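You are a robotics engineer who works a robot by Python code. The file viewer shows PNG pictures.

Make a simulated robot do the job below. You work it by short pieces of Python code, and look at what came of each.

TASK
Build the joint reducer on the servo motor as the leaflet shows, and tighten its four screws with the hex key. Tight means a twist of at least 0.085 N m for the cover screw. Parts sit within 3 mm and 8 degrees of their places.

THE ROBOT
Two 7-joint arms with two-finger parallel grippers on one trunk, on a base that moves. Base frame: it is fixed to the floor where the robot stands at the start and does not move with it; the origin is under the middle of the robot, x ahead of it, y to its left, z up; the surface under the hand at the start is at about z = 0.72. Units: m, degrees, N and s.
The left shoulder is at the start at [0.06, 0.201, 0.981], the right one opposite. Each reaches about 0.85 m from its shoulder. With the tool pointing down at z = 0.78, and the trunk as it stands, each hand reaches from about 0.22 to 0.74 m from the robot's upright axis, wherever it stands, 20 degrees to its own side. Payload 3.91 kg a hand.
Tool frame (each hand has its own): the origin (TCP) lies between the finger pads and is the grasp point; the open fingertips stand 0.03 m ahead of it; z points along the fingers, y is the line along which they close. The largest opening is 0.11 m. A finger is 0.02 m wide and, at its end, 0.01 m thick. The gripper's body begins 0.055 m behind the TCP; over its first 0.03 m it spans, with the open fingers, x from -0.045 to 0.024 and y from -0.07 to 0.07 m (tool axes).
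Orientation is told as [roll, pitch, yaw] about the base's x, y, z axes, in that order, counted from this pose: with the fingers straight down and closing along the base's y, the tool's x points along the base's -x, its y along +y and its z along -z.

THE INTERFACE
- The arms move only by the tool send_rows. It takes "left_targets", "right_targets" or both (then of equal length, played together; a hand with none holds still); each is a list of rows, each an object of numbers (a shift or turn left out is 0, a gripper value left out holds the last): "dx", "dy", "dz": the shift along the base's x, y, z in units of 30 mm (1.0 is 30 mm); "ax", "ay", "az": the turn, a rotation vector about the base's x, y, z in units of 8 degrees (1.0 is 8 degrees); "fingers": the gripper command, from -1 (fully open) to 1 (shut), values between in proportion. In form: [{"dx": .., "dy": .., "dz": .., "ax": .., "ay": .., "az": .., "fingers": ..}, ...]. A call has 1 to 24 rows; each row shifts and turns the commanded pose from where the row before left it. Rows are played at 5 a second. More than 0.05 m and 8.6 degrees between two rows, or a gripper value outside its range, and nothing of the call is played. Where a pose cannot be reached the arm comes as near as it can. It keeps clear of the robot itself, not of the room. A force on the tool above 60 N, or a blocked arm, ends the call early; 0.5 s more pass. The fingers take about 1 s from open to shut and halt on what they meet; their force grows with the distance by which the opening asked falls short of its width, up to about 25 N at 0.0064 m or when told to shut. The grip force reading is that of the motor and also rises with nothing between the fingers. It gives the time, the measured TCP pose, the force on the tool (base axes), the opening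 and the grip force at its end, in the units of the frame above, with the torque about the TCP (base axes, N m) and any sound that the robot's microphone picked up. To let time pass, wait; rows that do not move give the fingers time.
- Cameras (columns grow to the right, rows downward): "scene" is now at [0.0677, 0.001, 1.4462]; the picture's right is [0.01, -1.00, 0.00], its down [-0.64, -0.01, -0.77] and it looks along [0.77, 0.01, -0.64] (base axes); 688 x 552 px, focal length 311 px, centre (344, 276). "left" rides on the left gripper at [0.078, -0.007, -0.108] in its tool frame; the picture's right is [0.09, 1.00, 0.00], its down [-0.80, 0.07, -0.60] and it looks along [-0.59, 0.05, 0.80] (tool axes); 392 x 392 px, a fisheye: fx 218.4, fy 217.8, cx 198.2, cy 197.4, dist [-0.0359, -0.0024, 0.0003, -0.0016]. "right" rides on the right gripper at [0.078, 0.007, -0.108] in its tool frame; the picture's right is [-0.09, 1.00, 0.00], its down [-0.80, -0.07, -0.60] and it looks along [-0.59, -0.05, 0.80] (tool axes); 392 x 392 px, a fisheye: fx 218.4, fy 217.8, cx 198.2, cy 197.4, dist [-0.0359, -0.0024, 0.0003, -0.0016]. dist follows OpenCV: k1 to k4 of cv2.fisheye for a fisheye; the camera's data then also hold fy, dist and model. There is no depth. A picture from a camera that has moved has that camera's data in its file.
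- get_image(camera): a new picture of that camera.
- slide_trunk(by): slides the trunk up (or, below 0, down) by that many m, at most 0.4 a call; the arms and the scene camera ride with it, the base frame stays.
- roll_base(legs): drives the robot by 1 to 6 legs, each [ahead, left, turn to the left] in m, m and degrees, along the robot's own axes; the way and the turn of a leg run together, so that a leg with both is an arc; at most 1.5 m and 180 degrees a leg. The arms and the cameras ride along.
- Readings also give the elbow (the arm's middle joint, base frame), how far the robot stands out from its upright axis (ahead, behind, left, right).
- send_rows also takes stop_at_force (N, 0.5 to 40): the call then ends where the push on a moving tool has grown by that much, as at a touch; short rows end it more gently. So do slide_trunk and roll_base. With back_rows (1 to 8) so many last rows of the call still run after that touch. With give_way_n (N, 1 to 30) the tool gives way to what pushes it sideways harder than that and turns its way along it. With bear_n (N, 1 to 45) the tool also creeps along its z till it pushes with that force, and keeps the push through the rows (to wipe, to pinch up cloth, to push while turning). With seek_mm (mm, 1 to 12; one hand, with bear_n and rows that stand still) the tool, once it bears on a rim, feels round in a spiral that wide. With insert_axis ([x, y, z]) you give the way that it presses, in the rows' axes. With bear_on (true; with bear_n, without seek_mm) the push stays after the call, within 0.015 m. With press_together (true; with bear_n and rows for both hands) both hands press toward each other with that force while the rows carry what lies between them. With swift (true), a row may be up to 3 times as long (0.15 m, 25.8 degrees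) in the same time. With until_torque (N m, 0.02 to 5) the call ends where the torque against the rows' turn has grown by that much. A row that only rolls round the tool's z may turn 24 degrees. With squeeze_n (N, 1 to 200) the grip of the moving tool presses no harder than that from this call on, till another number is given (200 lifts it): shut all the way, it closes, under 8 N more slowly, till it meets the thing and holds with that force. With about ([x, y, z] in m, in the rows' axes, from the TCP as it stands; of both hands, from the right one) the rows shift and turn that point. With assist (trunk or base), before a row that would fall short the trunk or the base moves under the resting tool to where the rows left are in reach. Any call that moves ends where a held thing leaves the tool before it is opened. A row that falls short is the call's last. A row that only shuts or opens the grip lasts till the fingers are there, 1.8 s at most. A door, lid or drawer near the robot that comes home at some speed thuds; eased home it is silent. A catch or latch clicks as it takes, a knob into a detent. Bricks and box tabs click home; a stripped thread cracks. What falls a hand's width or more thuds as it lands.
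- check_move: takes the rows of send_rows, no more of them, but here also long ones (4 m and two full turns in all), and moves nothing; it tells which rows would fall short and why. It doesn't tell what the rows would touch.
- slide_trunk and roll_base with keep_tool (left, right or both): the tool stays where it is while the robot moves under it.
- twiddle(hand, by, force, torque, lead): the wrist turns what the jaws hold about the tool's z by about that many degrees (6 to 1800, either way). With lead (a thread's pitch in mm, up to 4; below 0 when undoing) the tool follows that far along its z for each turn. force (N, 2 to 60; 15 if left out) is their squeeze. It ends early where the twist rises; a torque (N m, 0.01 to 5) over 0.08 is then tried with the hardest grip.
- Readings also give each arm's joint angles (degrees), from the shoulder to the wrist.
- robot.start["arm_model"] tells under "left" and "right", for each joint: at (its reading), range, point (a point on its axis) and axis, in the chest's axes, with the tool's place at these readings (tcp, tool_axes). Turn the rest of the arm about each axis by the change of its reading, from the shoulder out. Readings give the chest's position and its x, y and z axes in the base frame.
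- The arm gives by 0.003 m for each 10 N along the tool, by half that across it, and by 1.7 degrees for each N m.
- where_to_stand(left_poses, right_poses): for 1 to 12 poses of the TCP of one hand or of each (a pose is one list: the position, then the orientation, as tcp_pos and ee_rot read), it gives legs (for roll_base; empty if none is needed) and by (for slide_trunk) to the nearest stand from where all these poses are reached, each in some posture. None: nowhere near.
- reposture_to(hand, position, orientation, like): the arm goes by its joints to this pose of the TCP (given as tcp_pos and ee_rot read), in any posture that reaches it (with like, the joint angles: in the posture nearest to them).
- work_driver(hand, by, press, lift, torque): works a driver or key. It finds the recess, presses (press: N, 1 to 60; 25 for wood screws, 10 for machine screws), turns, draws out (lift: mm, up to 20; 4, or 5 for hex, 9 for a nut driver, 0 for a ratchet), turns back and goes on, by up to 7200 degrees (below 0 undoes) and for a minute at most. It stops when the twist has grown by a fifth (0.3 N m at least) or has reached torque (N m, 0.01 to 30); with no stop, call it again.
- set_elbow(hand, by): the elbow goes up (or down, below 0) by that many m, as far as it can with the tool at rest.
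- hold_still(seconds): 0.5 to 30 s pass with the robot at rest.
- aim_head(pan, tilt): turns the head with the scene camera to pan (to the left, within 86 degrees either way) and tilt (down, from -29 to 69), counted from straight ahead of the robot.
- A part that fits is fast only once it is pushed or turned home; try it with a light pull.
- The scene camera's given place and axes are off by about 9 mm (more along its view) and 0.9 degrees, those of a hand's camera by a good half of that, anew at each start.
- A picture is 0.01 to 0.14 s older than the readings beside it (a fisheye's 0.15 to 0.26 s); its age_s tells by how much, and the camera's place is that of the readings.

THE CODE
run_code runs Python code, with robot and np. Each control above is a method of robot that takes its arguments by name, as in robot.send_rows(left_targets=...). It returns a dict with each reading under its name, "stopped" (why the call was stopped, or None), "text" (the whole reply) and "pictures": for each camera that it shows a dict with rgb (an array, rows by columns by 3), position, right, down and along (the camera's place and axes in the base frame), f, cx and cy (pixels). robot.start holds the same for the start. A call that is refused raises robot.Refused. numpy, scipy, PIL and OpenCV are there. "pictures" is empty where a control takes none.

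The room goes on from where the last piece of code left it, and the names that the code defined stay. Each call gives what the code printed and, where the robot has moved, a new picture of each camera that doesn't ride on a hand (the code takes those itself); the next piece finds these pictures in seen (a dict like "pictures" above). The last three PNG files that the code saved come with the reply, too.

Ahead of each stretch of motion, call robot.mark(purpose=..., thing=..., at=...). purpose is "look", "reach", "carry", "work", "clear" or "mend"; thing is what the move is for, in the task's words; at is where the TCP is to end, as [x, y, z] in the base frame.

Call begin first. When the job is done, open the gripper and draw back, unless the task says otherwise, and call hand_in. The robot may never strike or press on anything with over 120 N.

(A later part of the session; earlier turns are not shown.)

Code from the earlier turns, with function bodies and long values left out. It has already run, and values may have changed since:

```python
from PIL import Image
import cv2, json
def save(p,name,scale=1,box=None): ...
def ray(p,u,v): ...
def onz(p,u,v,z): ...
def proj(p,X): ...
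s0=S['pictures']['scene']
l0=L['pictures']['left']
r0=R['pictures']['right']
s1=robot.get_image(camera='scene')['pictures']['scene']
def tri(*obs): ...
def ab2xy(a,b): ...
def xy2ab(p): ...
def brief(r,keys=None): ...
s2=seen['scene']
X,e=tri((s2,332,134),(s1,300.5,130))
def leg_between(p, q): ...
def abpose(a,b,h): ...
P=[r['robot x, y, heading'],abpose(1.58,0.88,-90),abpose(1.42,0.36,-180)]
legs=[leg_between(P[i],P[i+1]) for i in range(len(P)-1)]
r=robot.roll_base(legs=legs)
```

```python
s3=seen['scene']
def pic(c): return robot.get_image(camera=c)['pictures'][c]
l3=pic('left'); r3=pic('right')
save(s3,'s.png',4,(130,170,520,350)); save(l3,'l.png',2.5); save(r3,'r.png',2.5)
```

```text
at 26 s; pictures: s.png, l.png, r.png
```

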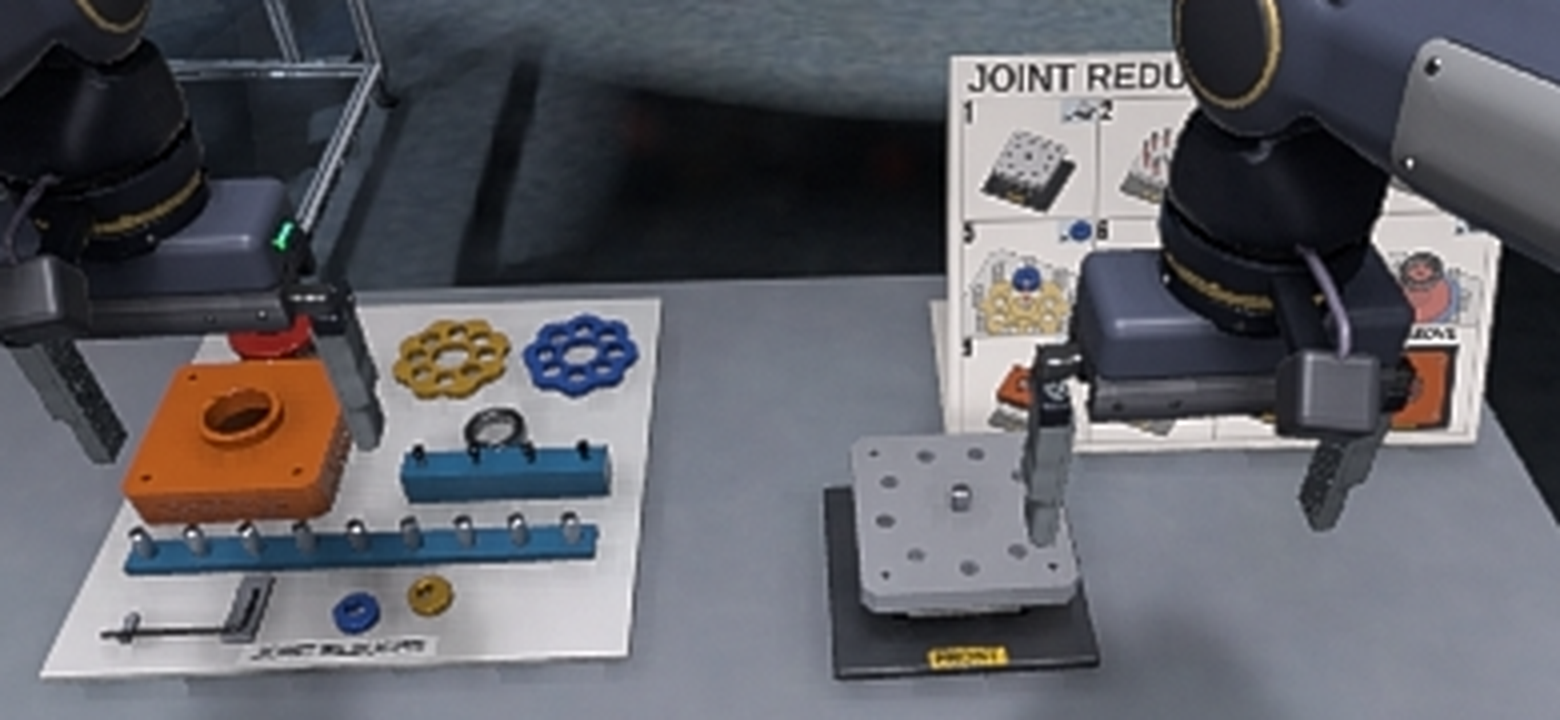

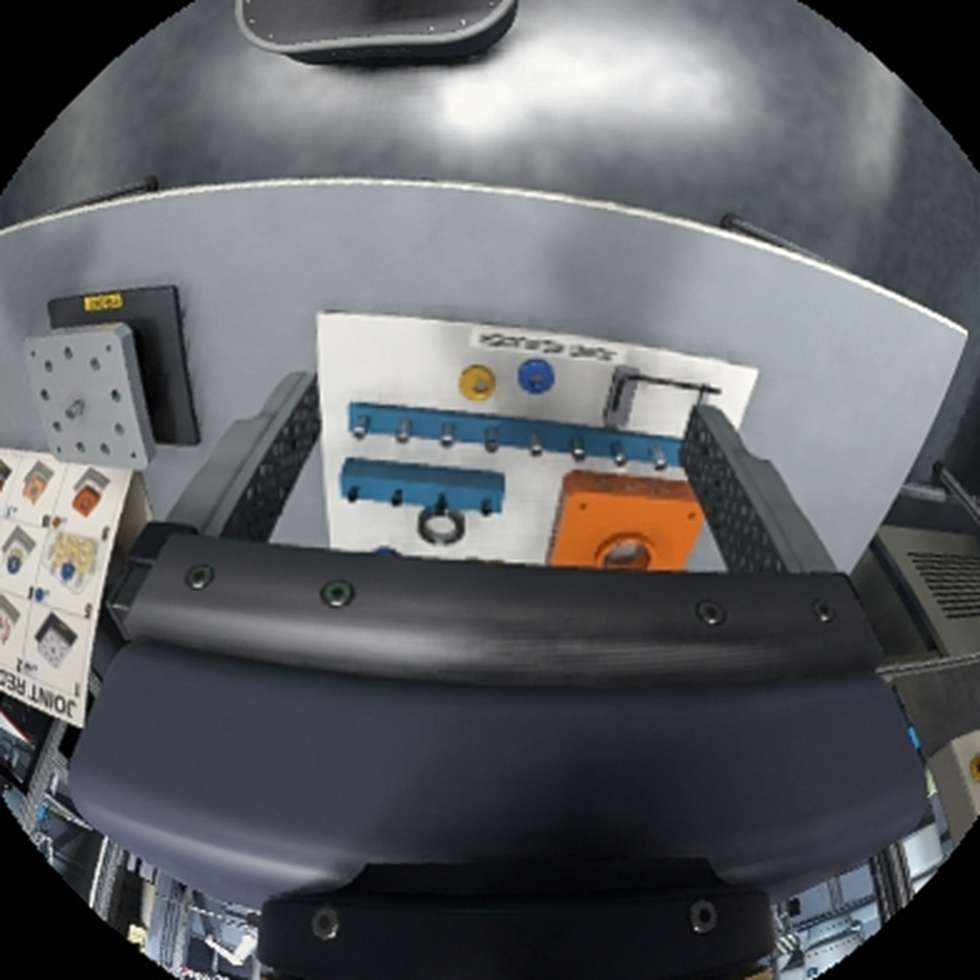

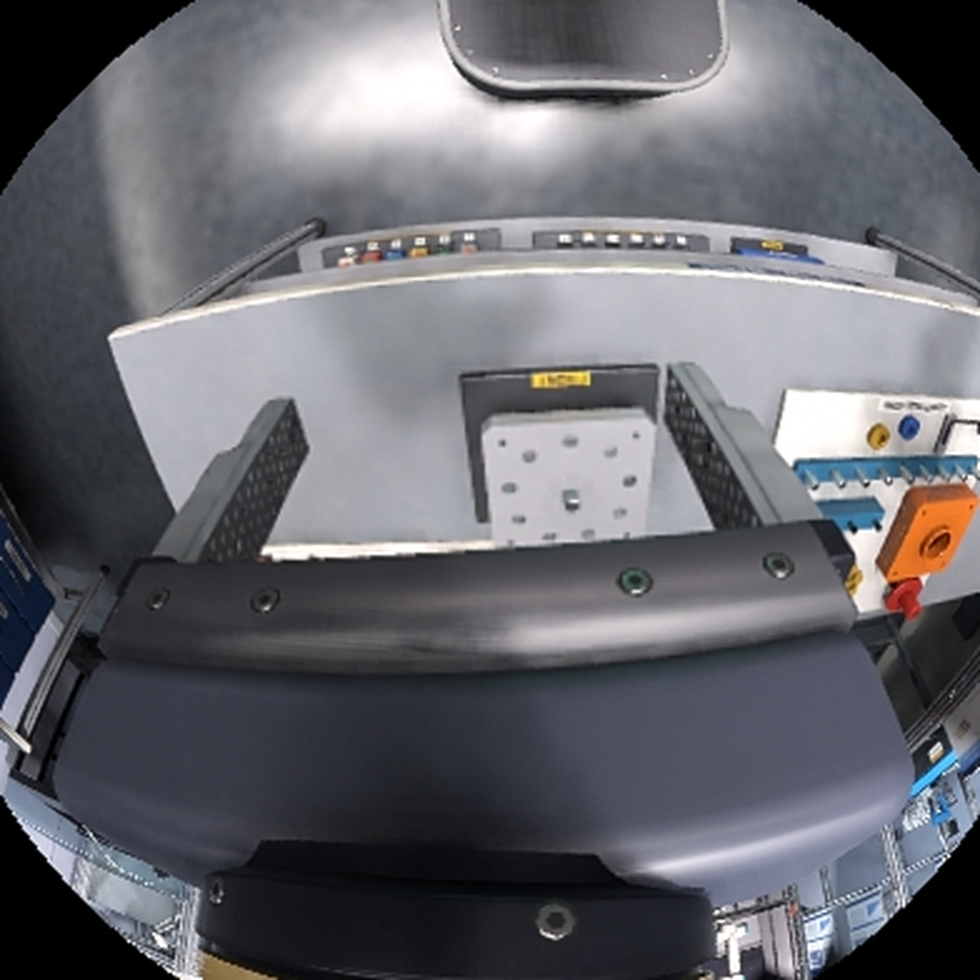

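```python
from scipy.spatial.transform import Rotation as Rot
HW=165.1
RW=Rot.from_euler('z',HW,degrees=True).as_matrix()
OW=np.array([*ab2xy(1.0,0.5),0.])
def W(p): return (np.asarray(p,float)-OW)@RW
def B(p): return np.asarray(p,float)@RW.T+OW
def s3z(u,v): return (s3,130+(u+.5)/4-.5,170+(v+.5)/4-.5)
def hz(p,u,v): return (p,(u+.5)/2.5-.5,(v+.5)/2.5-.5)
def T(name,*o):
    X,e=tri(*o); print(name,W(X).round(4),e); return W(X)
T('leaf TL',s3z(950,57),hz(l3,83,727))
T('leaf TL',s3z(950,57),hz(l3,83,727))
T('leaf BL',s3z(945,440),hz(l3,133,470))
print('leafBR',W(onz(*s3z(1476,442),0.725)))
T('shaft',s3z(960,492),hz(l3,70,410),hz(r3,571,503))
T('scr FL',s3z(885,574),hz(l3,110,345),hz(r3,636,436))
T('scr FR',s3z(1053,567),hz(l3,34,353),hz(r3,502,443))
T('blue ecc',s3z(356,610),hz(l3,536,376),hz(r3,909,427))
T('yel ecc',s3z(430,593),hz(l3,477,382),hz(r3,878,435))
T('pin R',s3z(570,518),hz(l3,358,432))
T('tray FR',s3z(627,655),hz(l3,318,313),hz(r3,787,390))
T('tray FL',s3z(41,675),hz(l3,759,368))
T('cover hole',s3z(297,470),hz(l3,584,506))
T('cover hole',s3z(146,478),hz(l3,691,516))
T('table FR',(s3,554,363),hz(r3,108,337))
T('table FL',(s3,4,386),hz(l3,966,330))
for n,(u,v,z) in dict(blue=(334,351,.73),yellow=(372,360,.73),bearing=(361,330,.73),red=(431.3,369,.79)).items(): print(n,W(onz(s0,u,v,z)).round(3))
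print('robot',W([*r['robot x, y, heading'][:2],0]))
print('base front', [W(onz(*hz(r3,590,92),z)).round(3) for z in (0.1,0.2,0.3)])
```

```text
leaf TL [0.4555 0.0149 0.9806] [array([0.5, 2. ]), array([0.2, 2.2])]
leaf TL [0.4555 0.0149 0.9806] [array([0.5, 2. ]), array([0.2, 2.2])]
leaf BL [0.2986 0.0241 0.742 ] [array([-0.2,  1.5]), array([-0.5,  1.6])]
leafBR [ 0.29908784 -0.40385303  0.725     ]
shaft [0.1848 0.0207 0.806 ] [array([2.5, 2.2]), array([0.4, 0.3]), array([2.7, 2.5])]
scr FL [0.1297 0.075  0.7901] [array([2.5, 2.3]), array([0.4, 0.7]), array([2.8, 2.2])]
scr FR [ 0.1337 -0.0355  0.7881] [array([2.2, 1.7]), array([ 0.2, -0.1]), array([2.5, 2.3])]
blue ecc [0.1572 0.4381 0.733 ] [array([2.8, 3. ]), array([1.5, 0. ]), array([1.5, 3. ])]
yel ecc [0.1697 0.3901 0.7321] [array([2.7, 3.2]), array([1.4, 0.1]), array([1.6, 3.2])]
pin R [0.2021 0.2966 0.7811] [array([-0.3,  0.5]), array([-0.4,  0.7])]
tray FR [0.1214 0.2509 0.7226] [array([2.4, 2.1]), array([ 1.1, -0.7]), array([1.9, 2.9])]
tray FL [0.1041 0.6187 0.7618] [array([ 2.2, -0.2]), array([2.1, 0.1])]
cover hole [0.2241 0.4779 0.817 ] [array([-0.2,  0.2]), array([-0.3,  0.2])]
cover hole [0.2092 0.5635 0.8326] [array([ 1.3, -0.6]), array([ 1.5, -0.6])]
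table FR [ 0.0041 -0.4272  0.7293] [array([ 1. , -0.6]), array([ 0.9, -0.6])]
table FL [0.0032 0.9072 0.727 ] [array([3.7, 1.3]), array([2. , 1.6])]
blue [0.425 0.311 0.73 ]
yellow [0.426 0.42  0.73 ]
bearing [0.33  0.367 0.73 ]
red [0.456 0.569 0.79 ]
robot [-0.43537108  0.13018437  0.        ]
base front [array([-0.227,  0.146,  0.1  ]), array([-0.215,  0.129,  0.2  ]), array([-0.203,  0.112,  0.3  ])]
at 26 s; pictures: none, as the robot has not moved
```

```python
def poseW(p,yaw=0): return [*map(float,B(p)),0,0,(HW+yaw+180)%360-180]
pl=[poseW(p) for p in [(0.425,0.311,0.76),(0.426,0.42,0.76),(0.456,0.569,0.79),(0.185,0.02,0.82),(0.185,0.02,0.95),(0.13,-0.035,0.93),(0.15,0.55,0.76),(0.456,0.569,0.9)]]
w=robot.where_to_stand(left_poses=pl); print(w)
w=robot.where_to_stand(left_poses=pl[:2]+pl[3:7]); print(w)
```

```text
{'stopped': None, 'text': 'legs: [[0.15, 0.225, 0.0], [0.0, 0.0, -60.0]]\nby: 0.0', 'legs': [[0.15, 0.225, 0.0], [0.0, 0.0, -60.0]], 'by': 0.0, 'pictures': {}}
{'stopped': None, 'text': 'legs: [[0.15, 0.225, 0.0], [0.0, 0.0, -60.0]]\nby: 0.0', 'legs': [[0.15, 0.225, 0.0], [0.0, 0.0, -60.0]], 'by': 0.0, 'pictures': {}}
at 26 s; pictures: scene
```

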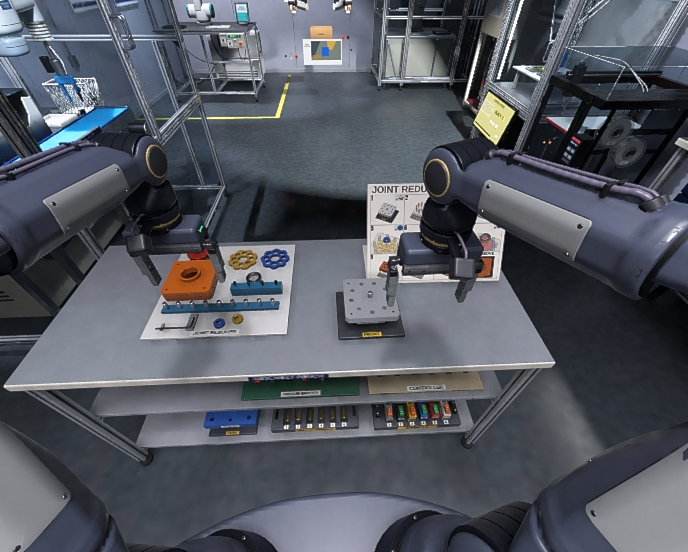

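```python
from scipy.spatial.transform import Slerp
R0=np.diag([-1.,1,-1])
ST={'r':r}
def Rtool(e): return Rot.from_euler('xyz',e,degrees=True).as_matrix()@R0
def cur(h):
    r=ST['r']; return W(r[h+'_tcp_pos']), RW.T@Rtool(r[h+'_ee_rot'])
def RWt(yaw=0,pitch=0,roll=0): return Rot.from_euler('xyz',[roll,pitch,yaw],degrees=True).as_matrix()@R0
def eul(Rw): return Rot.from_matrix(Rw@R0).as_euler('xyz',degrees=True)
def rep(r=None,hs=('left',)):
    r=r or ST['r']
    if r.get('stopped'): print('STOPPED:',r['stopped'])
    for h in hs:
        print('t=%.1f'%r['clock'],h,W(r[h+'_tcp_pos']).round(4),eul(RW.T@Rtool(r[h+'_ee_rot'])).round(1),'F',(np.array(r[h+'_wrist_force'])@RW).round(1),'T',(np.array(r[h+'_wrist_torque'])@RW).round(2),'open',r[h+'_opening'],'g',r[h+'_grasp_force'])
    known=('clock','left_','right_','trunk travel','robot x','stands out','chest ','head pan')
    ex=[l for l in r['text'].split('\n') if not l.startswith(known)]
    if ex: print('  >>',' | '.join(ex))
def fcmd(op): return float(np.clip(1-2*op/0.11,-1,1))
def mkrows(path,p0,Rc,fing=None):
    rows=[];p=p0;Rp=Rc
    for i,(q,Rq) in enumerate(path):
        d=RW@(q-p)/0.03; a=RW@Rot.from_matrix(Rq@Rp.T).as_rotvec(degrees=True)/8
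        row=dict(dx=float(d[0]),dy=float(d[1]),dz=float(d[2]),ax=float(a[0]),ay=float(a[1]),az=float(a[2]))
        if fing is not None:
            f=fing[i] if isinstance(fing,(list,tuple)) else fing
            if f is not None: row['fingers']=float(f)
        rows.append(row);p=q;Rp=Rq
    return rows
def mkpath(p0,Rc,pts,R1=None,step=0.04,astep=7.5,blend=0.03,rspan=(0,1),ease=True):
    P=[np.array(p0,float)]+[np.array(q,float) for q in pts]
    # round the corners
    Q=[P[0]]
    for i in range(1,len(P)-1):
        a,b,c=P[i-1],P[i],P[i+1]; la=np.linalg.norm(b-a); lc=np.linalg.norm(c-b)
        if la<1e-6 or lc<1e-6: continue
        rr=min(blend,la*.5,lc*.5); s=b+(a-b)/la*rr; e=b+(c-b)/lc*rr
        for t in np.linspace(0,1,9): Q.append((1-t)**2*s+2*t*(1-t)*b+t*t*e)
    Q.append(P[-1]); Q=np.array(Q)
    sl=np.r_[0,np.cumsum(np.linalg.norm(np.diff(Q,axis=0),axis=1))]; Lh=sl[-1]
    R1=Rc if R1 is None else R1
    rv=Rot.from_matrix(R1@Rc.T).as_rotvec(); ang=np.degrees(np.linalg.norm(rv))/(rspan[1]-rspan[0])
    n0=max(Lh/step,ang/astep,1e-3)
    if ease and n0>1.5:
        n=int(np.ceil(n0+1.4)); w=np.ones(n); w[0]=0.55; w[-1]=0.35
        if n>3: w[-2]=0.75
    else:
        n=int(np.ceil(n0)); w=np.ones(n)
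    ts=np.cumsum(w)/w.sum(); out=[]
    for t in ts:
        q=np.array([np.interp(t*Lh,sl,Q[:,k]) for k in range(3)]) if Lh>1e-9 else Q[-1]
        tr=np.clip((t-rspan[0])/(rspan[1]-rspan[0]),0,1)
        out.append((q,Rot.from_rotvec(rv*tr).as_matrix()@Rc))
    return out
def send(h,rows,**kw):
    for i in range(0,len(rows),24):
        r=robot.send_rows(**{h+'_targets':rows[i:i+24]},**kw); ST['r']=r
        if r['stopped']: break
    return r
def go(h,pts,R1=None,op=None,show=True,check=False,kw={},**pk):
    p0,Rc=cur(h)
    if np.ndim(pts[0])==0: pts=[pts]
    rows=mkrows(mkpath(p0,Rc,pts,R1,**pk),p0,Rc,None if op is None else fcmd(op))
    if check:
        c=robot.check_move(**{h+'_targets':rows[:24]}); print(len(rows),c['text']); return c
    r=send(h,rows,**kw)
    if show: rep(r,(h,))
    return r
def mark(purpose,thing,pW): robot.mark(purpose=purpose,thing=thing,at=[float(x) for x in B(pW)])
PICS={}
def snap(c,name,n=1):
    ps=[pic(c) for _ in range(n)]; p=dict(ps[-1])
    p['rgb']=np.mean([q['rgb'] for q in ps],0).round().astype(np.uint8)
    p['cam']=c; p['r']={k:v for k,v in ST['r'].items() if k!='pictures'}
    PICS[name]=p; return p
# check the convention
print(Rtool(r['right_ee_rot']).T@(np.array(r3['position'])-r['right_tcp_pos']),Rtool(r['right_ee_rot']).T@r3['along'])
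for nm,p,c in (('l3',l3,'left'),('r3',r3,'right'),('s3',s3,'scene')): p['cam']=c; p['r']={k:v for k,v in r.items() if k!='pictures'}; PICS[nm]=p
tgt=[0.285,-0.195,0.975]
go('right',tgt,RWt(0,-47),check=True)
mark('look','the leaflet',tgt)
go('right',tgt,RWt(0,-47))
p=snap('right','leaf1',3)
im=Image.fromarray(p['rgb']).rotate(180).crop((0,150,392,392)); im.resize((392*4,242*4),Image.LANCZOS).save('r.png')
```

```text
[ 0.07600037  0.00732513 -0.11048048] [-0.59135944 -0.04872245  0.80495537]
11 every row is in reach
t=29.4 right [ 0.2868 -0.1957  0.9777] [  0.1 -46.9  -0.1] F [-0.2 -0.1 -0.9] T [-0.02 -0.01  0.  ] open 0.1099 g 0.0
  >> right joints allow a turn about the tool's z of: [220.0, -190.0]
at 29 s; pictures: scene, r.png
```

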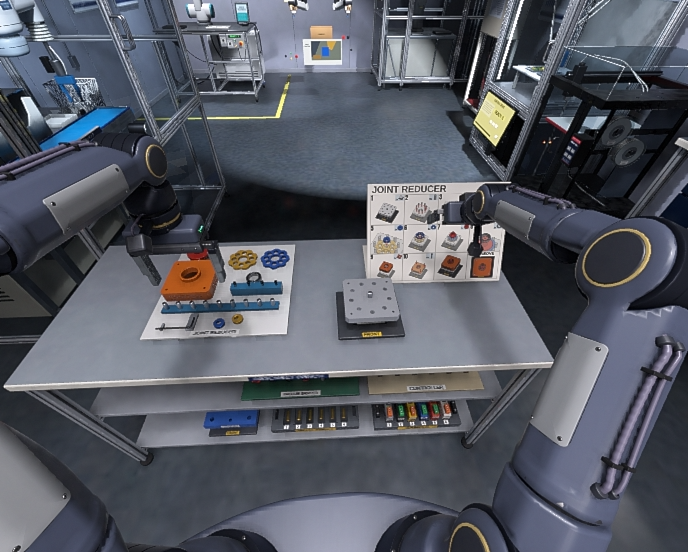

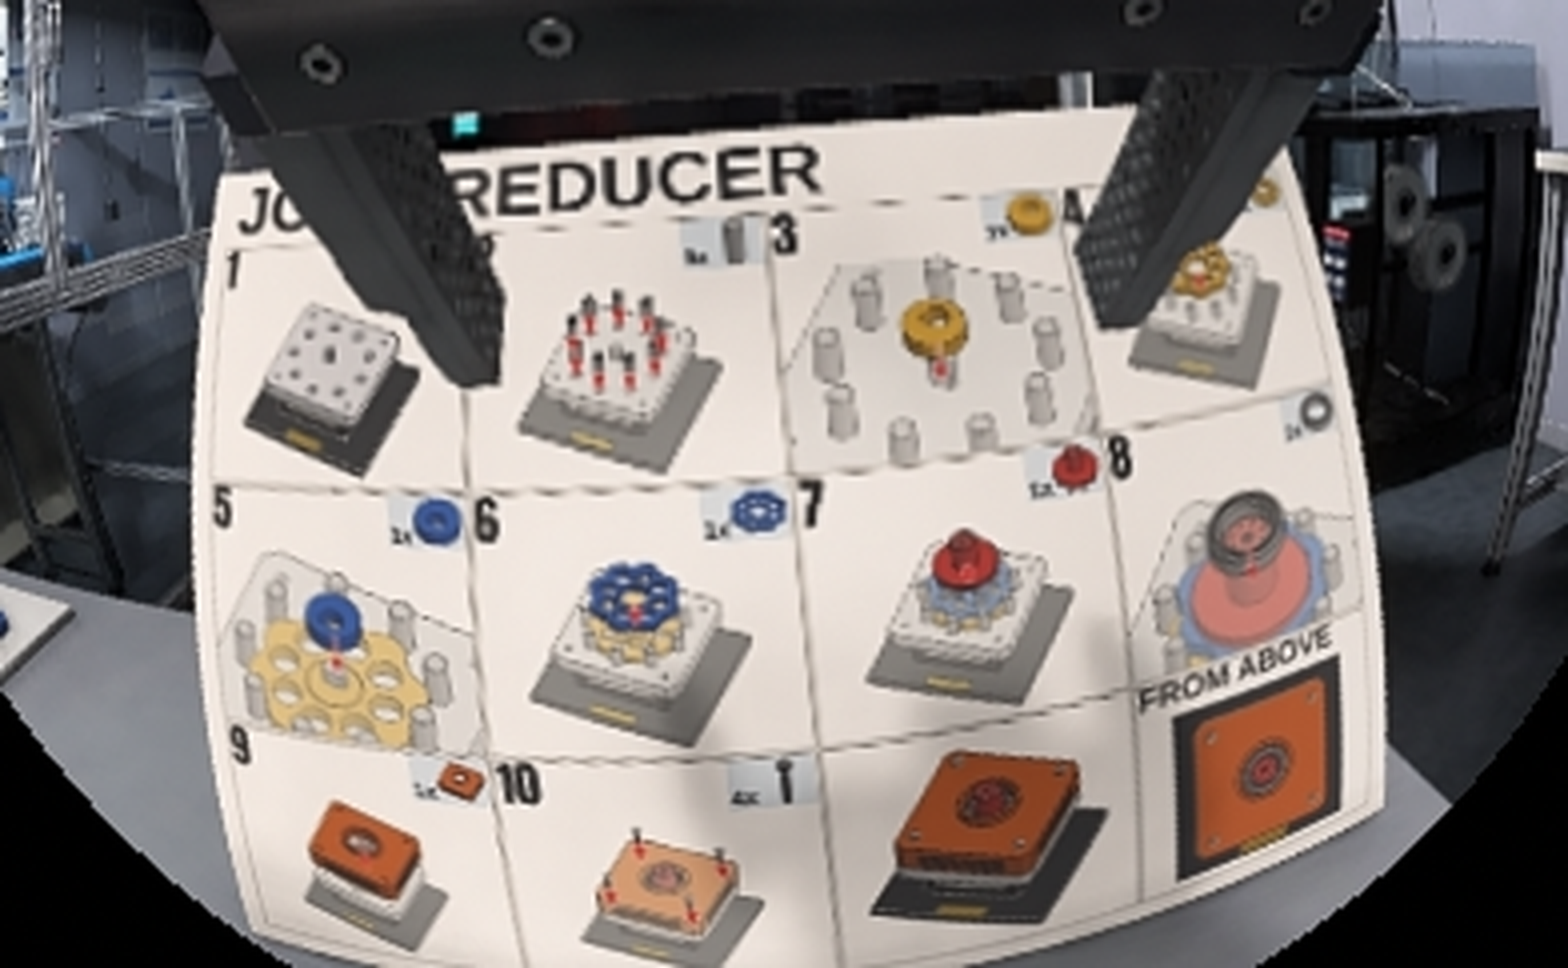

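```python
def rect(p,o,ex,ey,w,h,interp=cv2.INTER_CUBIC):
    # o: top-left in W, ex, ey: per-pixel steps in W
    jj,ii=np.meshgrid(np.arange(w),np.arange(h))
    X=np.array(o)[None]+jj.reshape(-1,1)*np.array(ex)[None]+ii.reshape(-1,1)*np.array(ey)[None]
    uv=proj(p,B(X)).reshape(h,w,2).astype(np.float32)
    return cv2.remap(p['rgb'],uv[...,0],uv[...,1],interp)
p=snap('right','leaf1',8)
ey=np.array([-0.157,0,-0.25]);ey/=np.linalg.norm(ey)
im=rect(p,[0.46,0.03,0.99],[0,-0.00015,0],ey*0.00015,3000,2200,cv2.INTER_LANCZOS4)
Image.fromarray(im).crop((1400,150,2950,1500)).save('a.png')
Image.fromarray(im).crop((0,750,1550,2100)).save('b.png')
Image.fromarray(im).crop((1400,1300,2950,2150)).save('c.png')
```

```text
at 29 s; pictures: a.png, b.png, c.png
```

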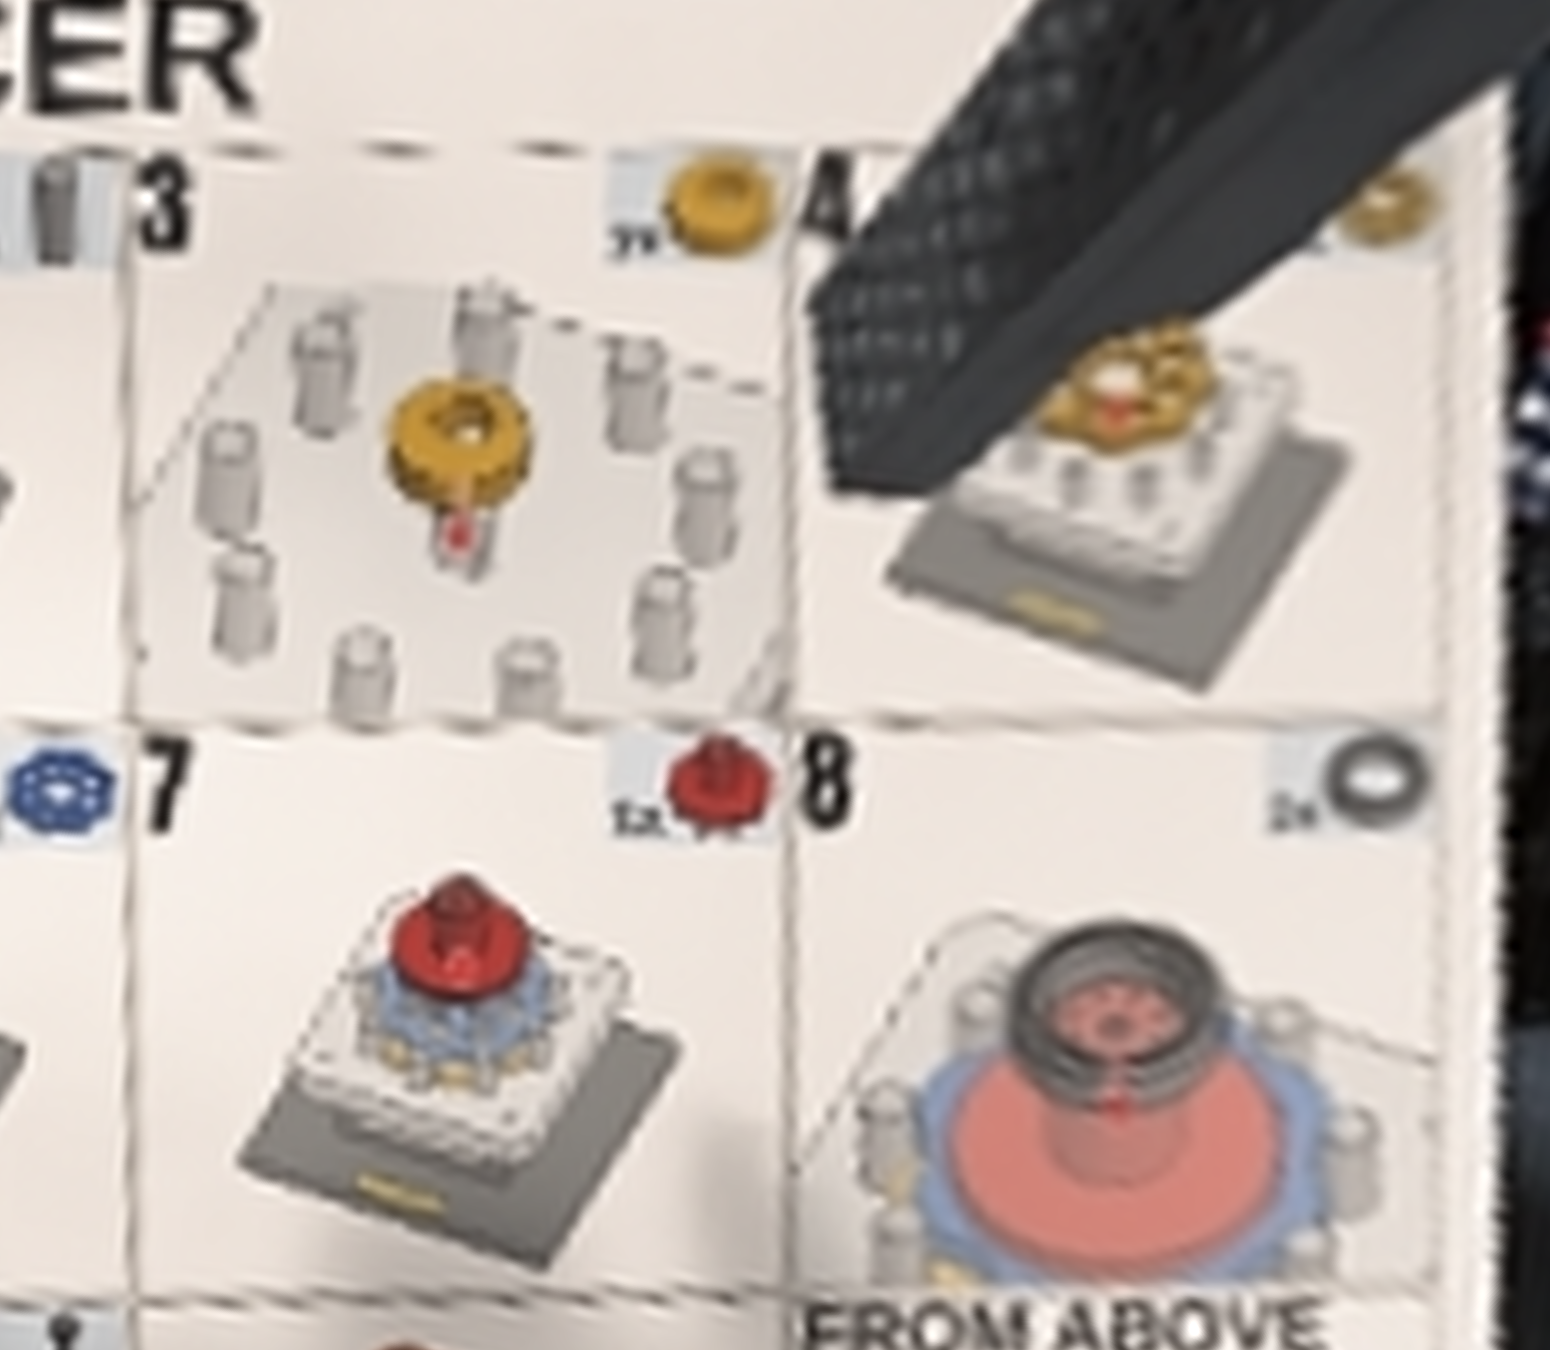

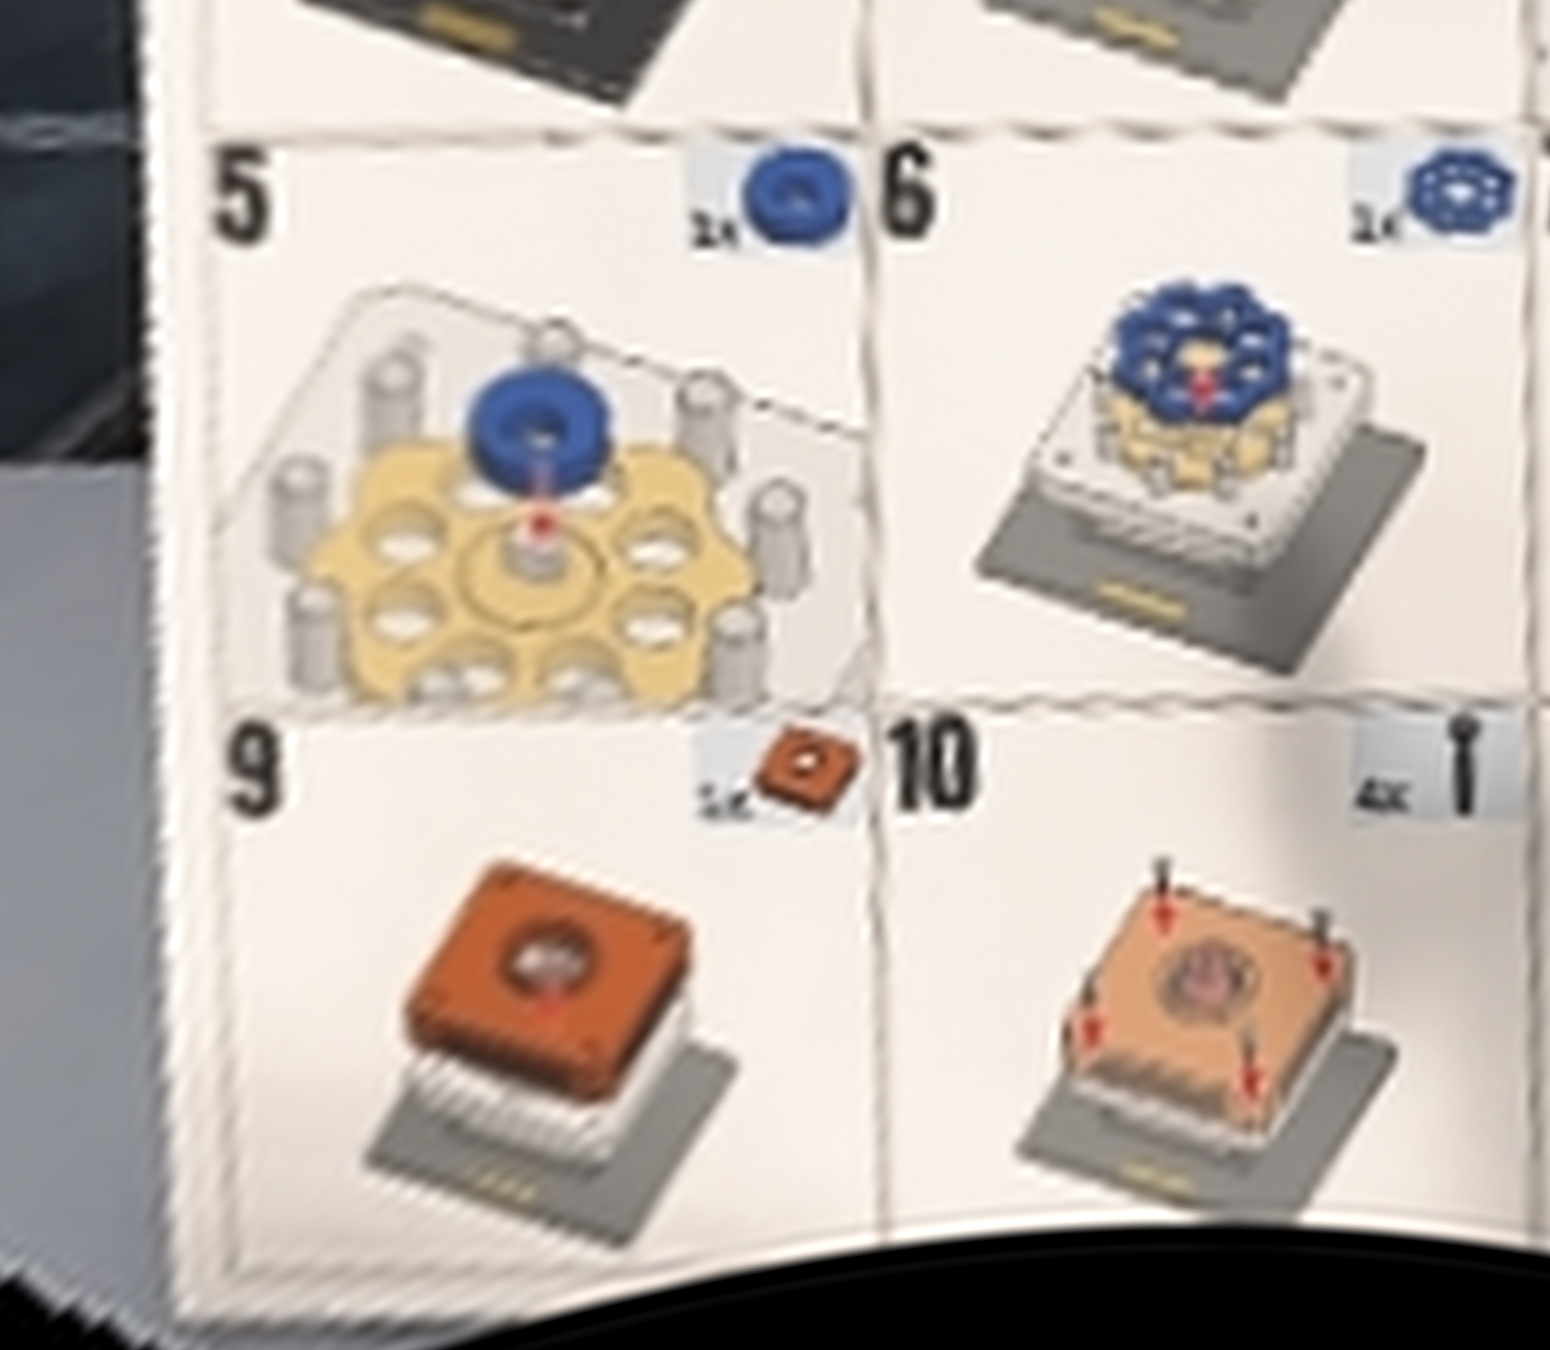

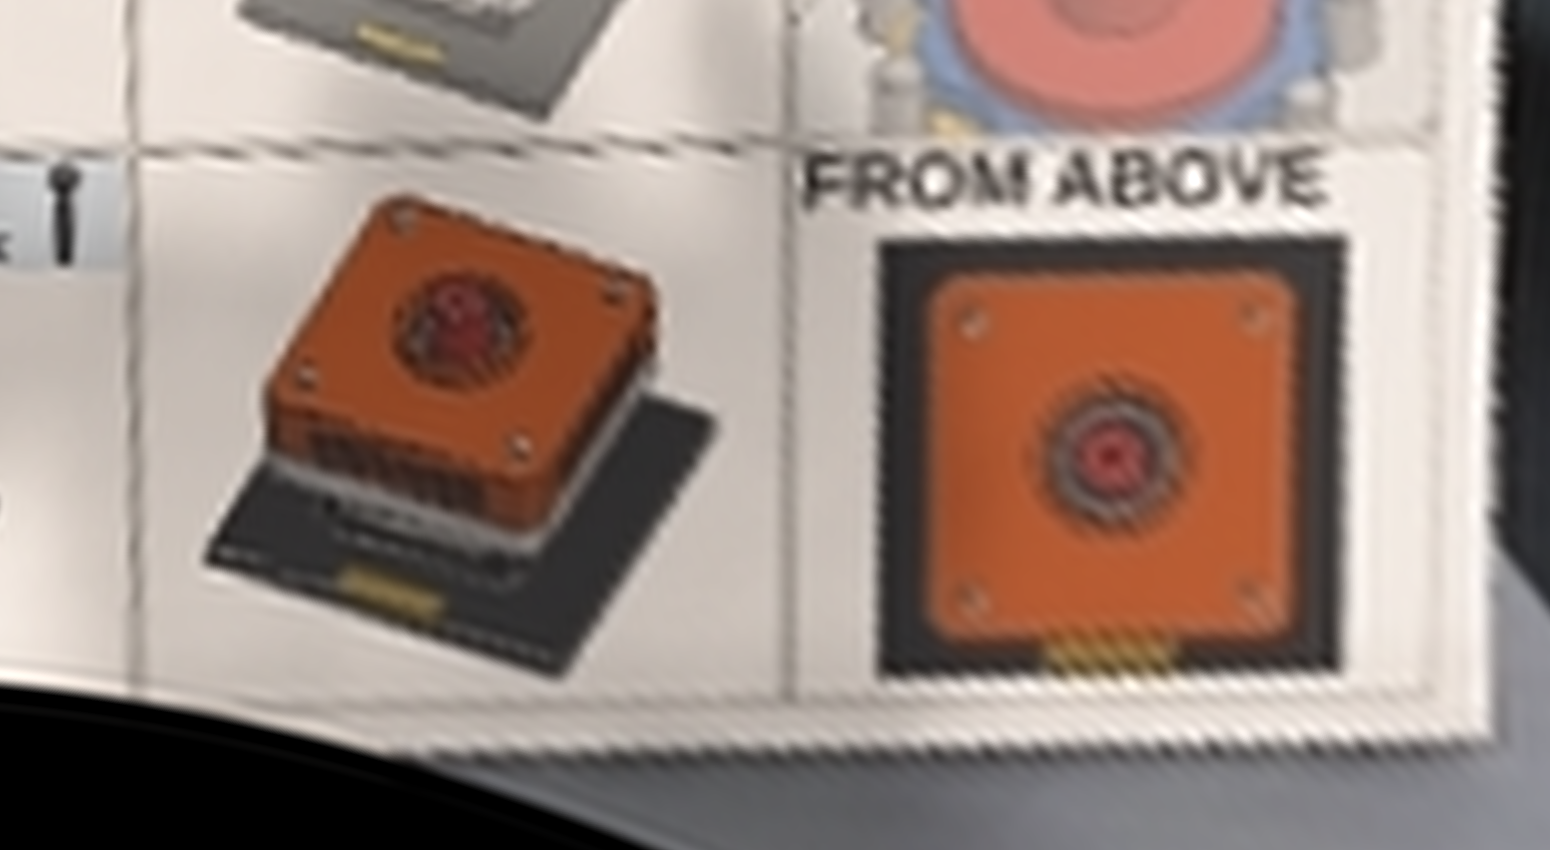

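```python
st={k:v for k,v in robot.start.items() if k!='pictures'}
for nm,p,c in (('l0',l0,'left'),('r0',r0,'right'),('s0',s0,'scene')): p['cam']=c; p['r']=st; PICS[nm]=p
for nm,p in PICS.items():
    c=p['cam']
    if c=='scene': continue
    Rt=Rtool(p['r'][c+'_ee_rot']); print(nm,(Rt.T@(p['position']-p['r'][c+'_tcp_pos'])).round(4),(Rt.T@p['along']).round(4),(Rt.T@p['right']).round(4))
AM=robot.start['arm_model']
def fk(h,q):
    m=AM[h]; Rm=np.eye(3); t=np.zeros(3); pts=[]
    for i in range(7):
        pt=np.array(m['point'][i]); Ri=Rot.from_rotvec(np.array(m['axis'][i])/np.linalg.norm(m['axis'][i])*np.radians(q[i]-m['at'][i])).as_matrix()
        pts.append(Rm@pt+t); t=t+Rm@(pt-Ri@pt); Rm=Rm@Ri
    return Rm@np.array(m['tcp'])+t, Rm@np.array(m['tool_axes']).T, pts
from scipy.optimize import least_squares
def ik(h,stand,pW,Rw,q0=None,zc=0.9805):
    Rs=Rot.from_euler('z',stand[2],degrees=True).as_matrix()
    pc=Rs.T@(np.array(pW)-[stand[0],stand[1],zc]); Rc=Rs.T@Rw
    m=AM[h]; q0=np.array(m['at'] if q0 is None else q0,float); lo,hi=np.array(m['range']).T
    def f(q):
        p,Rm,_=fk(h,q); return np.r_[(p-pc)*1000,Rot.from_matrix(Rm@Rc.T).as_rotvec()*200,(q-q0)*0.003]
    s=least_squares(f,q0,bounds=(lo,hi)); return s.x.round(0),round(float(np.linalg.norm(s.fun[:6])),1)
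for stand in [(-0.30,0.27,-30),(-0.31,0.30,-40)]:
    print(stand)
    for pt in [(0.425,0.311,0.76),(0.426,0.42,0.76),(0.456,0.569,0.79),(0.456,0.569,0.88),(0.185,0.02,0.82),(0.13,-0.035,0.98),(0.15,0.55,0.76)]:
        print(pt,ik('left',stand,pt,RWt(0)))
# base outline
for z in (0.15,0.25,0.3):
    print(z,[onz(r0,u/2.5,v/2.5,z)[:2].round(3).tolist() for u,v in [(438,0),(445,55),(480,84),(590,92),(690,90),(722,65),(730,20)]])
    print(z,[onz(l0,u/2.5,v/2.5,z)[:2].round(3).tolist() for u,v in [(236,5),(250,42),(290,54),(380,48),(470,40),(505,20),(515,0)]])
```

```text
l3 [ 0.077  -0.0067 -0.1078] [-0.5935  0.0542  0.8029] [ 0.0896  0.996  -0.001 ]
r3 [ 0.076   0.0073 -0.1105] [-0.5914 -0.0487  0.805 ] [-0.0872  0.9961 -0.0039]
leaf1 [ 0.0767  0.0081 -0.1088] [-0.594  -0.0521  0.8027] [-8.630e-02  9.962e-01  7.000e-04]
l0 [ 0.0776 -0.0065 -0.1093] [-0.5928  0.0523  0.8037] [ 0.0878  0.9961 -0.    ]
r0 [ 0.0764  0.0065 -0.1094] [-0.5925 -0.0552  0.8037] [-0.0883  0.996   0.0033]
(-0.3, 0.27, -30)
(0.425, 0.311, 0.76) (array([ 16.,  60.,  -7.,  52., -15.,  62.,  17.]), 0.0)
(0.426, 0.42, 0.76) (array([ 26.,  55.,  -7.,  56., -13.,  60.,   6.]), 0.0)
(0.456, 0.569, 0.79) (array([ 41.,  59.,  -3.,  32., -12.,  75., -11.]), 0.0)
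(0.456, 0.569, 0.88) (array([ 39.,  54.,  -3.,  27., -13.,  86., -11.]), 0.0)
(0.185, 0.02, 0.82) (array([-26.,  57., -10.,  74., -13.,  57.,  58.]), 0.0)
(0.13, -0.035, 0.98) (array([-36.,  51.,  -5.,  58., -13.,  81.,  65.]), 0.0)
(0.15, 0.55, 0.76) (array([ 40.,  21., -16., 120., -15.,  24., -11.]), 0.0)
(-0.31, 0.3, -40)
(0.425, 0.311, 0.76) (array([ 24.,  55.,  -9.,  57., -12.,  59.,  16.]), 0.0)
(0.426, 0.42, 0.76) (array([ 35.,  50.,  -9.,  60., -10.,  57.,   5.]), 0.0)
(0.456, 0.569, 0.79) (array([ 51.,  54.,  -5.,  40.,  -9.,  71., -11.]), 0.0)
(0.456, 0.569, 0.88) (array([ 49.,  48.,  -5.,  35.,  -8.,  82., -12.]), 0.0)
(0.185, 0.02, 0.82) (array([-19.,  54., -12.,  76., -12.,  56.,  58.]), 0.0)
(0.13, -0.035, 0.98) (array([-29.,  48.,  -8.,  60., -13.,  81.,  66.]), 0.0)
(0.15, 0.55, 0.76) (array([ 49.,  19., -17., 122.,  -8.,  22., -18.]), 0.0)
0.15 [[-0.0, -0.251], [0.122, -0.249], [0.19, -0.194], [0.215, -0.003], [0.198, 0.186], [0.134, 0.255], [0.025, 0.282]]
0.15 [[0.072, -0.279], [0.17, -0.238], [0.213, -0.152], [0.217, 0.016], [0.2, 0.171], [0.153, 0.227], [0.107, 0.24]]
0.25 [[0.032, -0.243], [0.143, -0.242], [0.204, -0.192], [0.226, -0.02], [0.211, 0.15], [0.153, 0.212], [0.055, 0.237]]
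0.25 [[0.107, -0.228], [0.195, -0.19], [0.233, -0.113], [0.238, 0.038], [0.222, 0.178], [0.18, 0.228], [0.138, 0.239]]
0.3 [[0.048, -0.24], [0.153, -0.238], [0.21, -0.191], [0.231, -0.028], [0.217, 0.132], [0.163, 0.191], [0.07, 0.214]]
0.3 [[0.125, -0.202], [0.208, -0.167], [0.244, -0.094], [0.248, 0.049], [0.233, 0.181], [0.193, 0.228], [0.154, 0.239]]
at 29 s; pictures: none, as the robot has not moved
```

```python
stand=(-0.315,0.29,-35)
print(ik('right',stand,(-0.02,-0.2,1.0),RWt(25,-35)))
def standW():
    x,y,h=ST['r']['robot x, y, heading']; p=W([x,y,0]); return np.array([p[0],p[1],(h-HW+180)%360-180])
s_=standW(); print(s_)
Rrel=Rot.from_euler('z',s_[2]-stand[2],degrees=True).as_matrix()
pk=Rrel@(np.array([-0.02,-0.2,1.0])-[stand[0],stand[1],0])+[s_[0],s_[1],0]; Rk=Rrel@RWt(25,-35)
print(pk)
go('right',pk,Rk,check=True)
mark('clear','the leaflet',pk)
go('right',pk,Rk)
snap('right','r4',4); save(PICS['r4'],'r.png',2.5)
snap('scene','s4',4)
mark('reach','the parts of the joint reducer',[0.228,0.203,1.038])
lg=leg_between(standW(),stand); print(lg)
r=robot.roll_base(legs=[lg]); ST['r']=r; rep(r,('left','right')); print(standW())
r=robot.aim_head(pan=25,tilt=55); ST['r']=r
snap('left','l5',4); snap('right','r5',4); snap('scene','s5',4)
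save(PICS['l5'],'l.png',2.5); save(PICS['r5'],'r2.png',2.5)
```

```text
(array([ 26.,  21.,  23.,  89.,   5.,  56., -71.]), 0.0)
[-0.43575763  0.13008152  2.1       ]
[ 0.09510154 -0.08278825  1.        ]
10 every row is in reach
t=31.8 right [ 0.093 -0.082  0.998] [  0.  -35.4  62.5] F [ 0.   0.2 -0.3] T [-0.   -0.03  0.01] open 0.1099 g 0.2
  >> right joints allow a turn about the tool's z of: [250.0, -150.0]
[0.07177658389600727, 0.1908858662947352, -37.099999999999994]
t=34.2 left [0.2343 0.2002 1.0386] [  0.    0.1 -35. ] F [-0.   0.1  0.2] T [-0.03  0.01 -0.03] open 0.11 g 0.1
t=34.2 right [-0.02  -0.195  0.999] [  0.2 -35.3  25.1] F [-0.8  0.3 -0.1] T [ 0.03 -0.    0.01] open 0.1099 g 0.0
[ -0.31118666   0.28998954 -35.        ]
at 36 s; pictures: scene, r.png, l.png, r2.png
```

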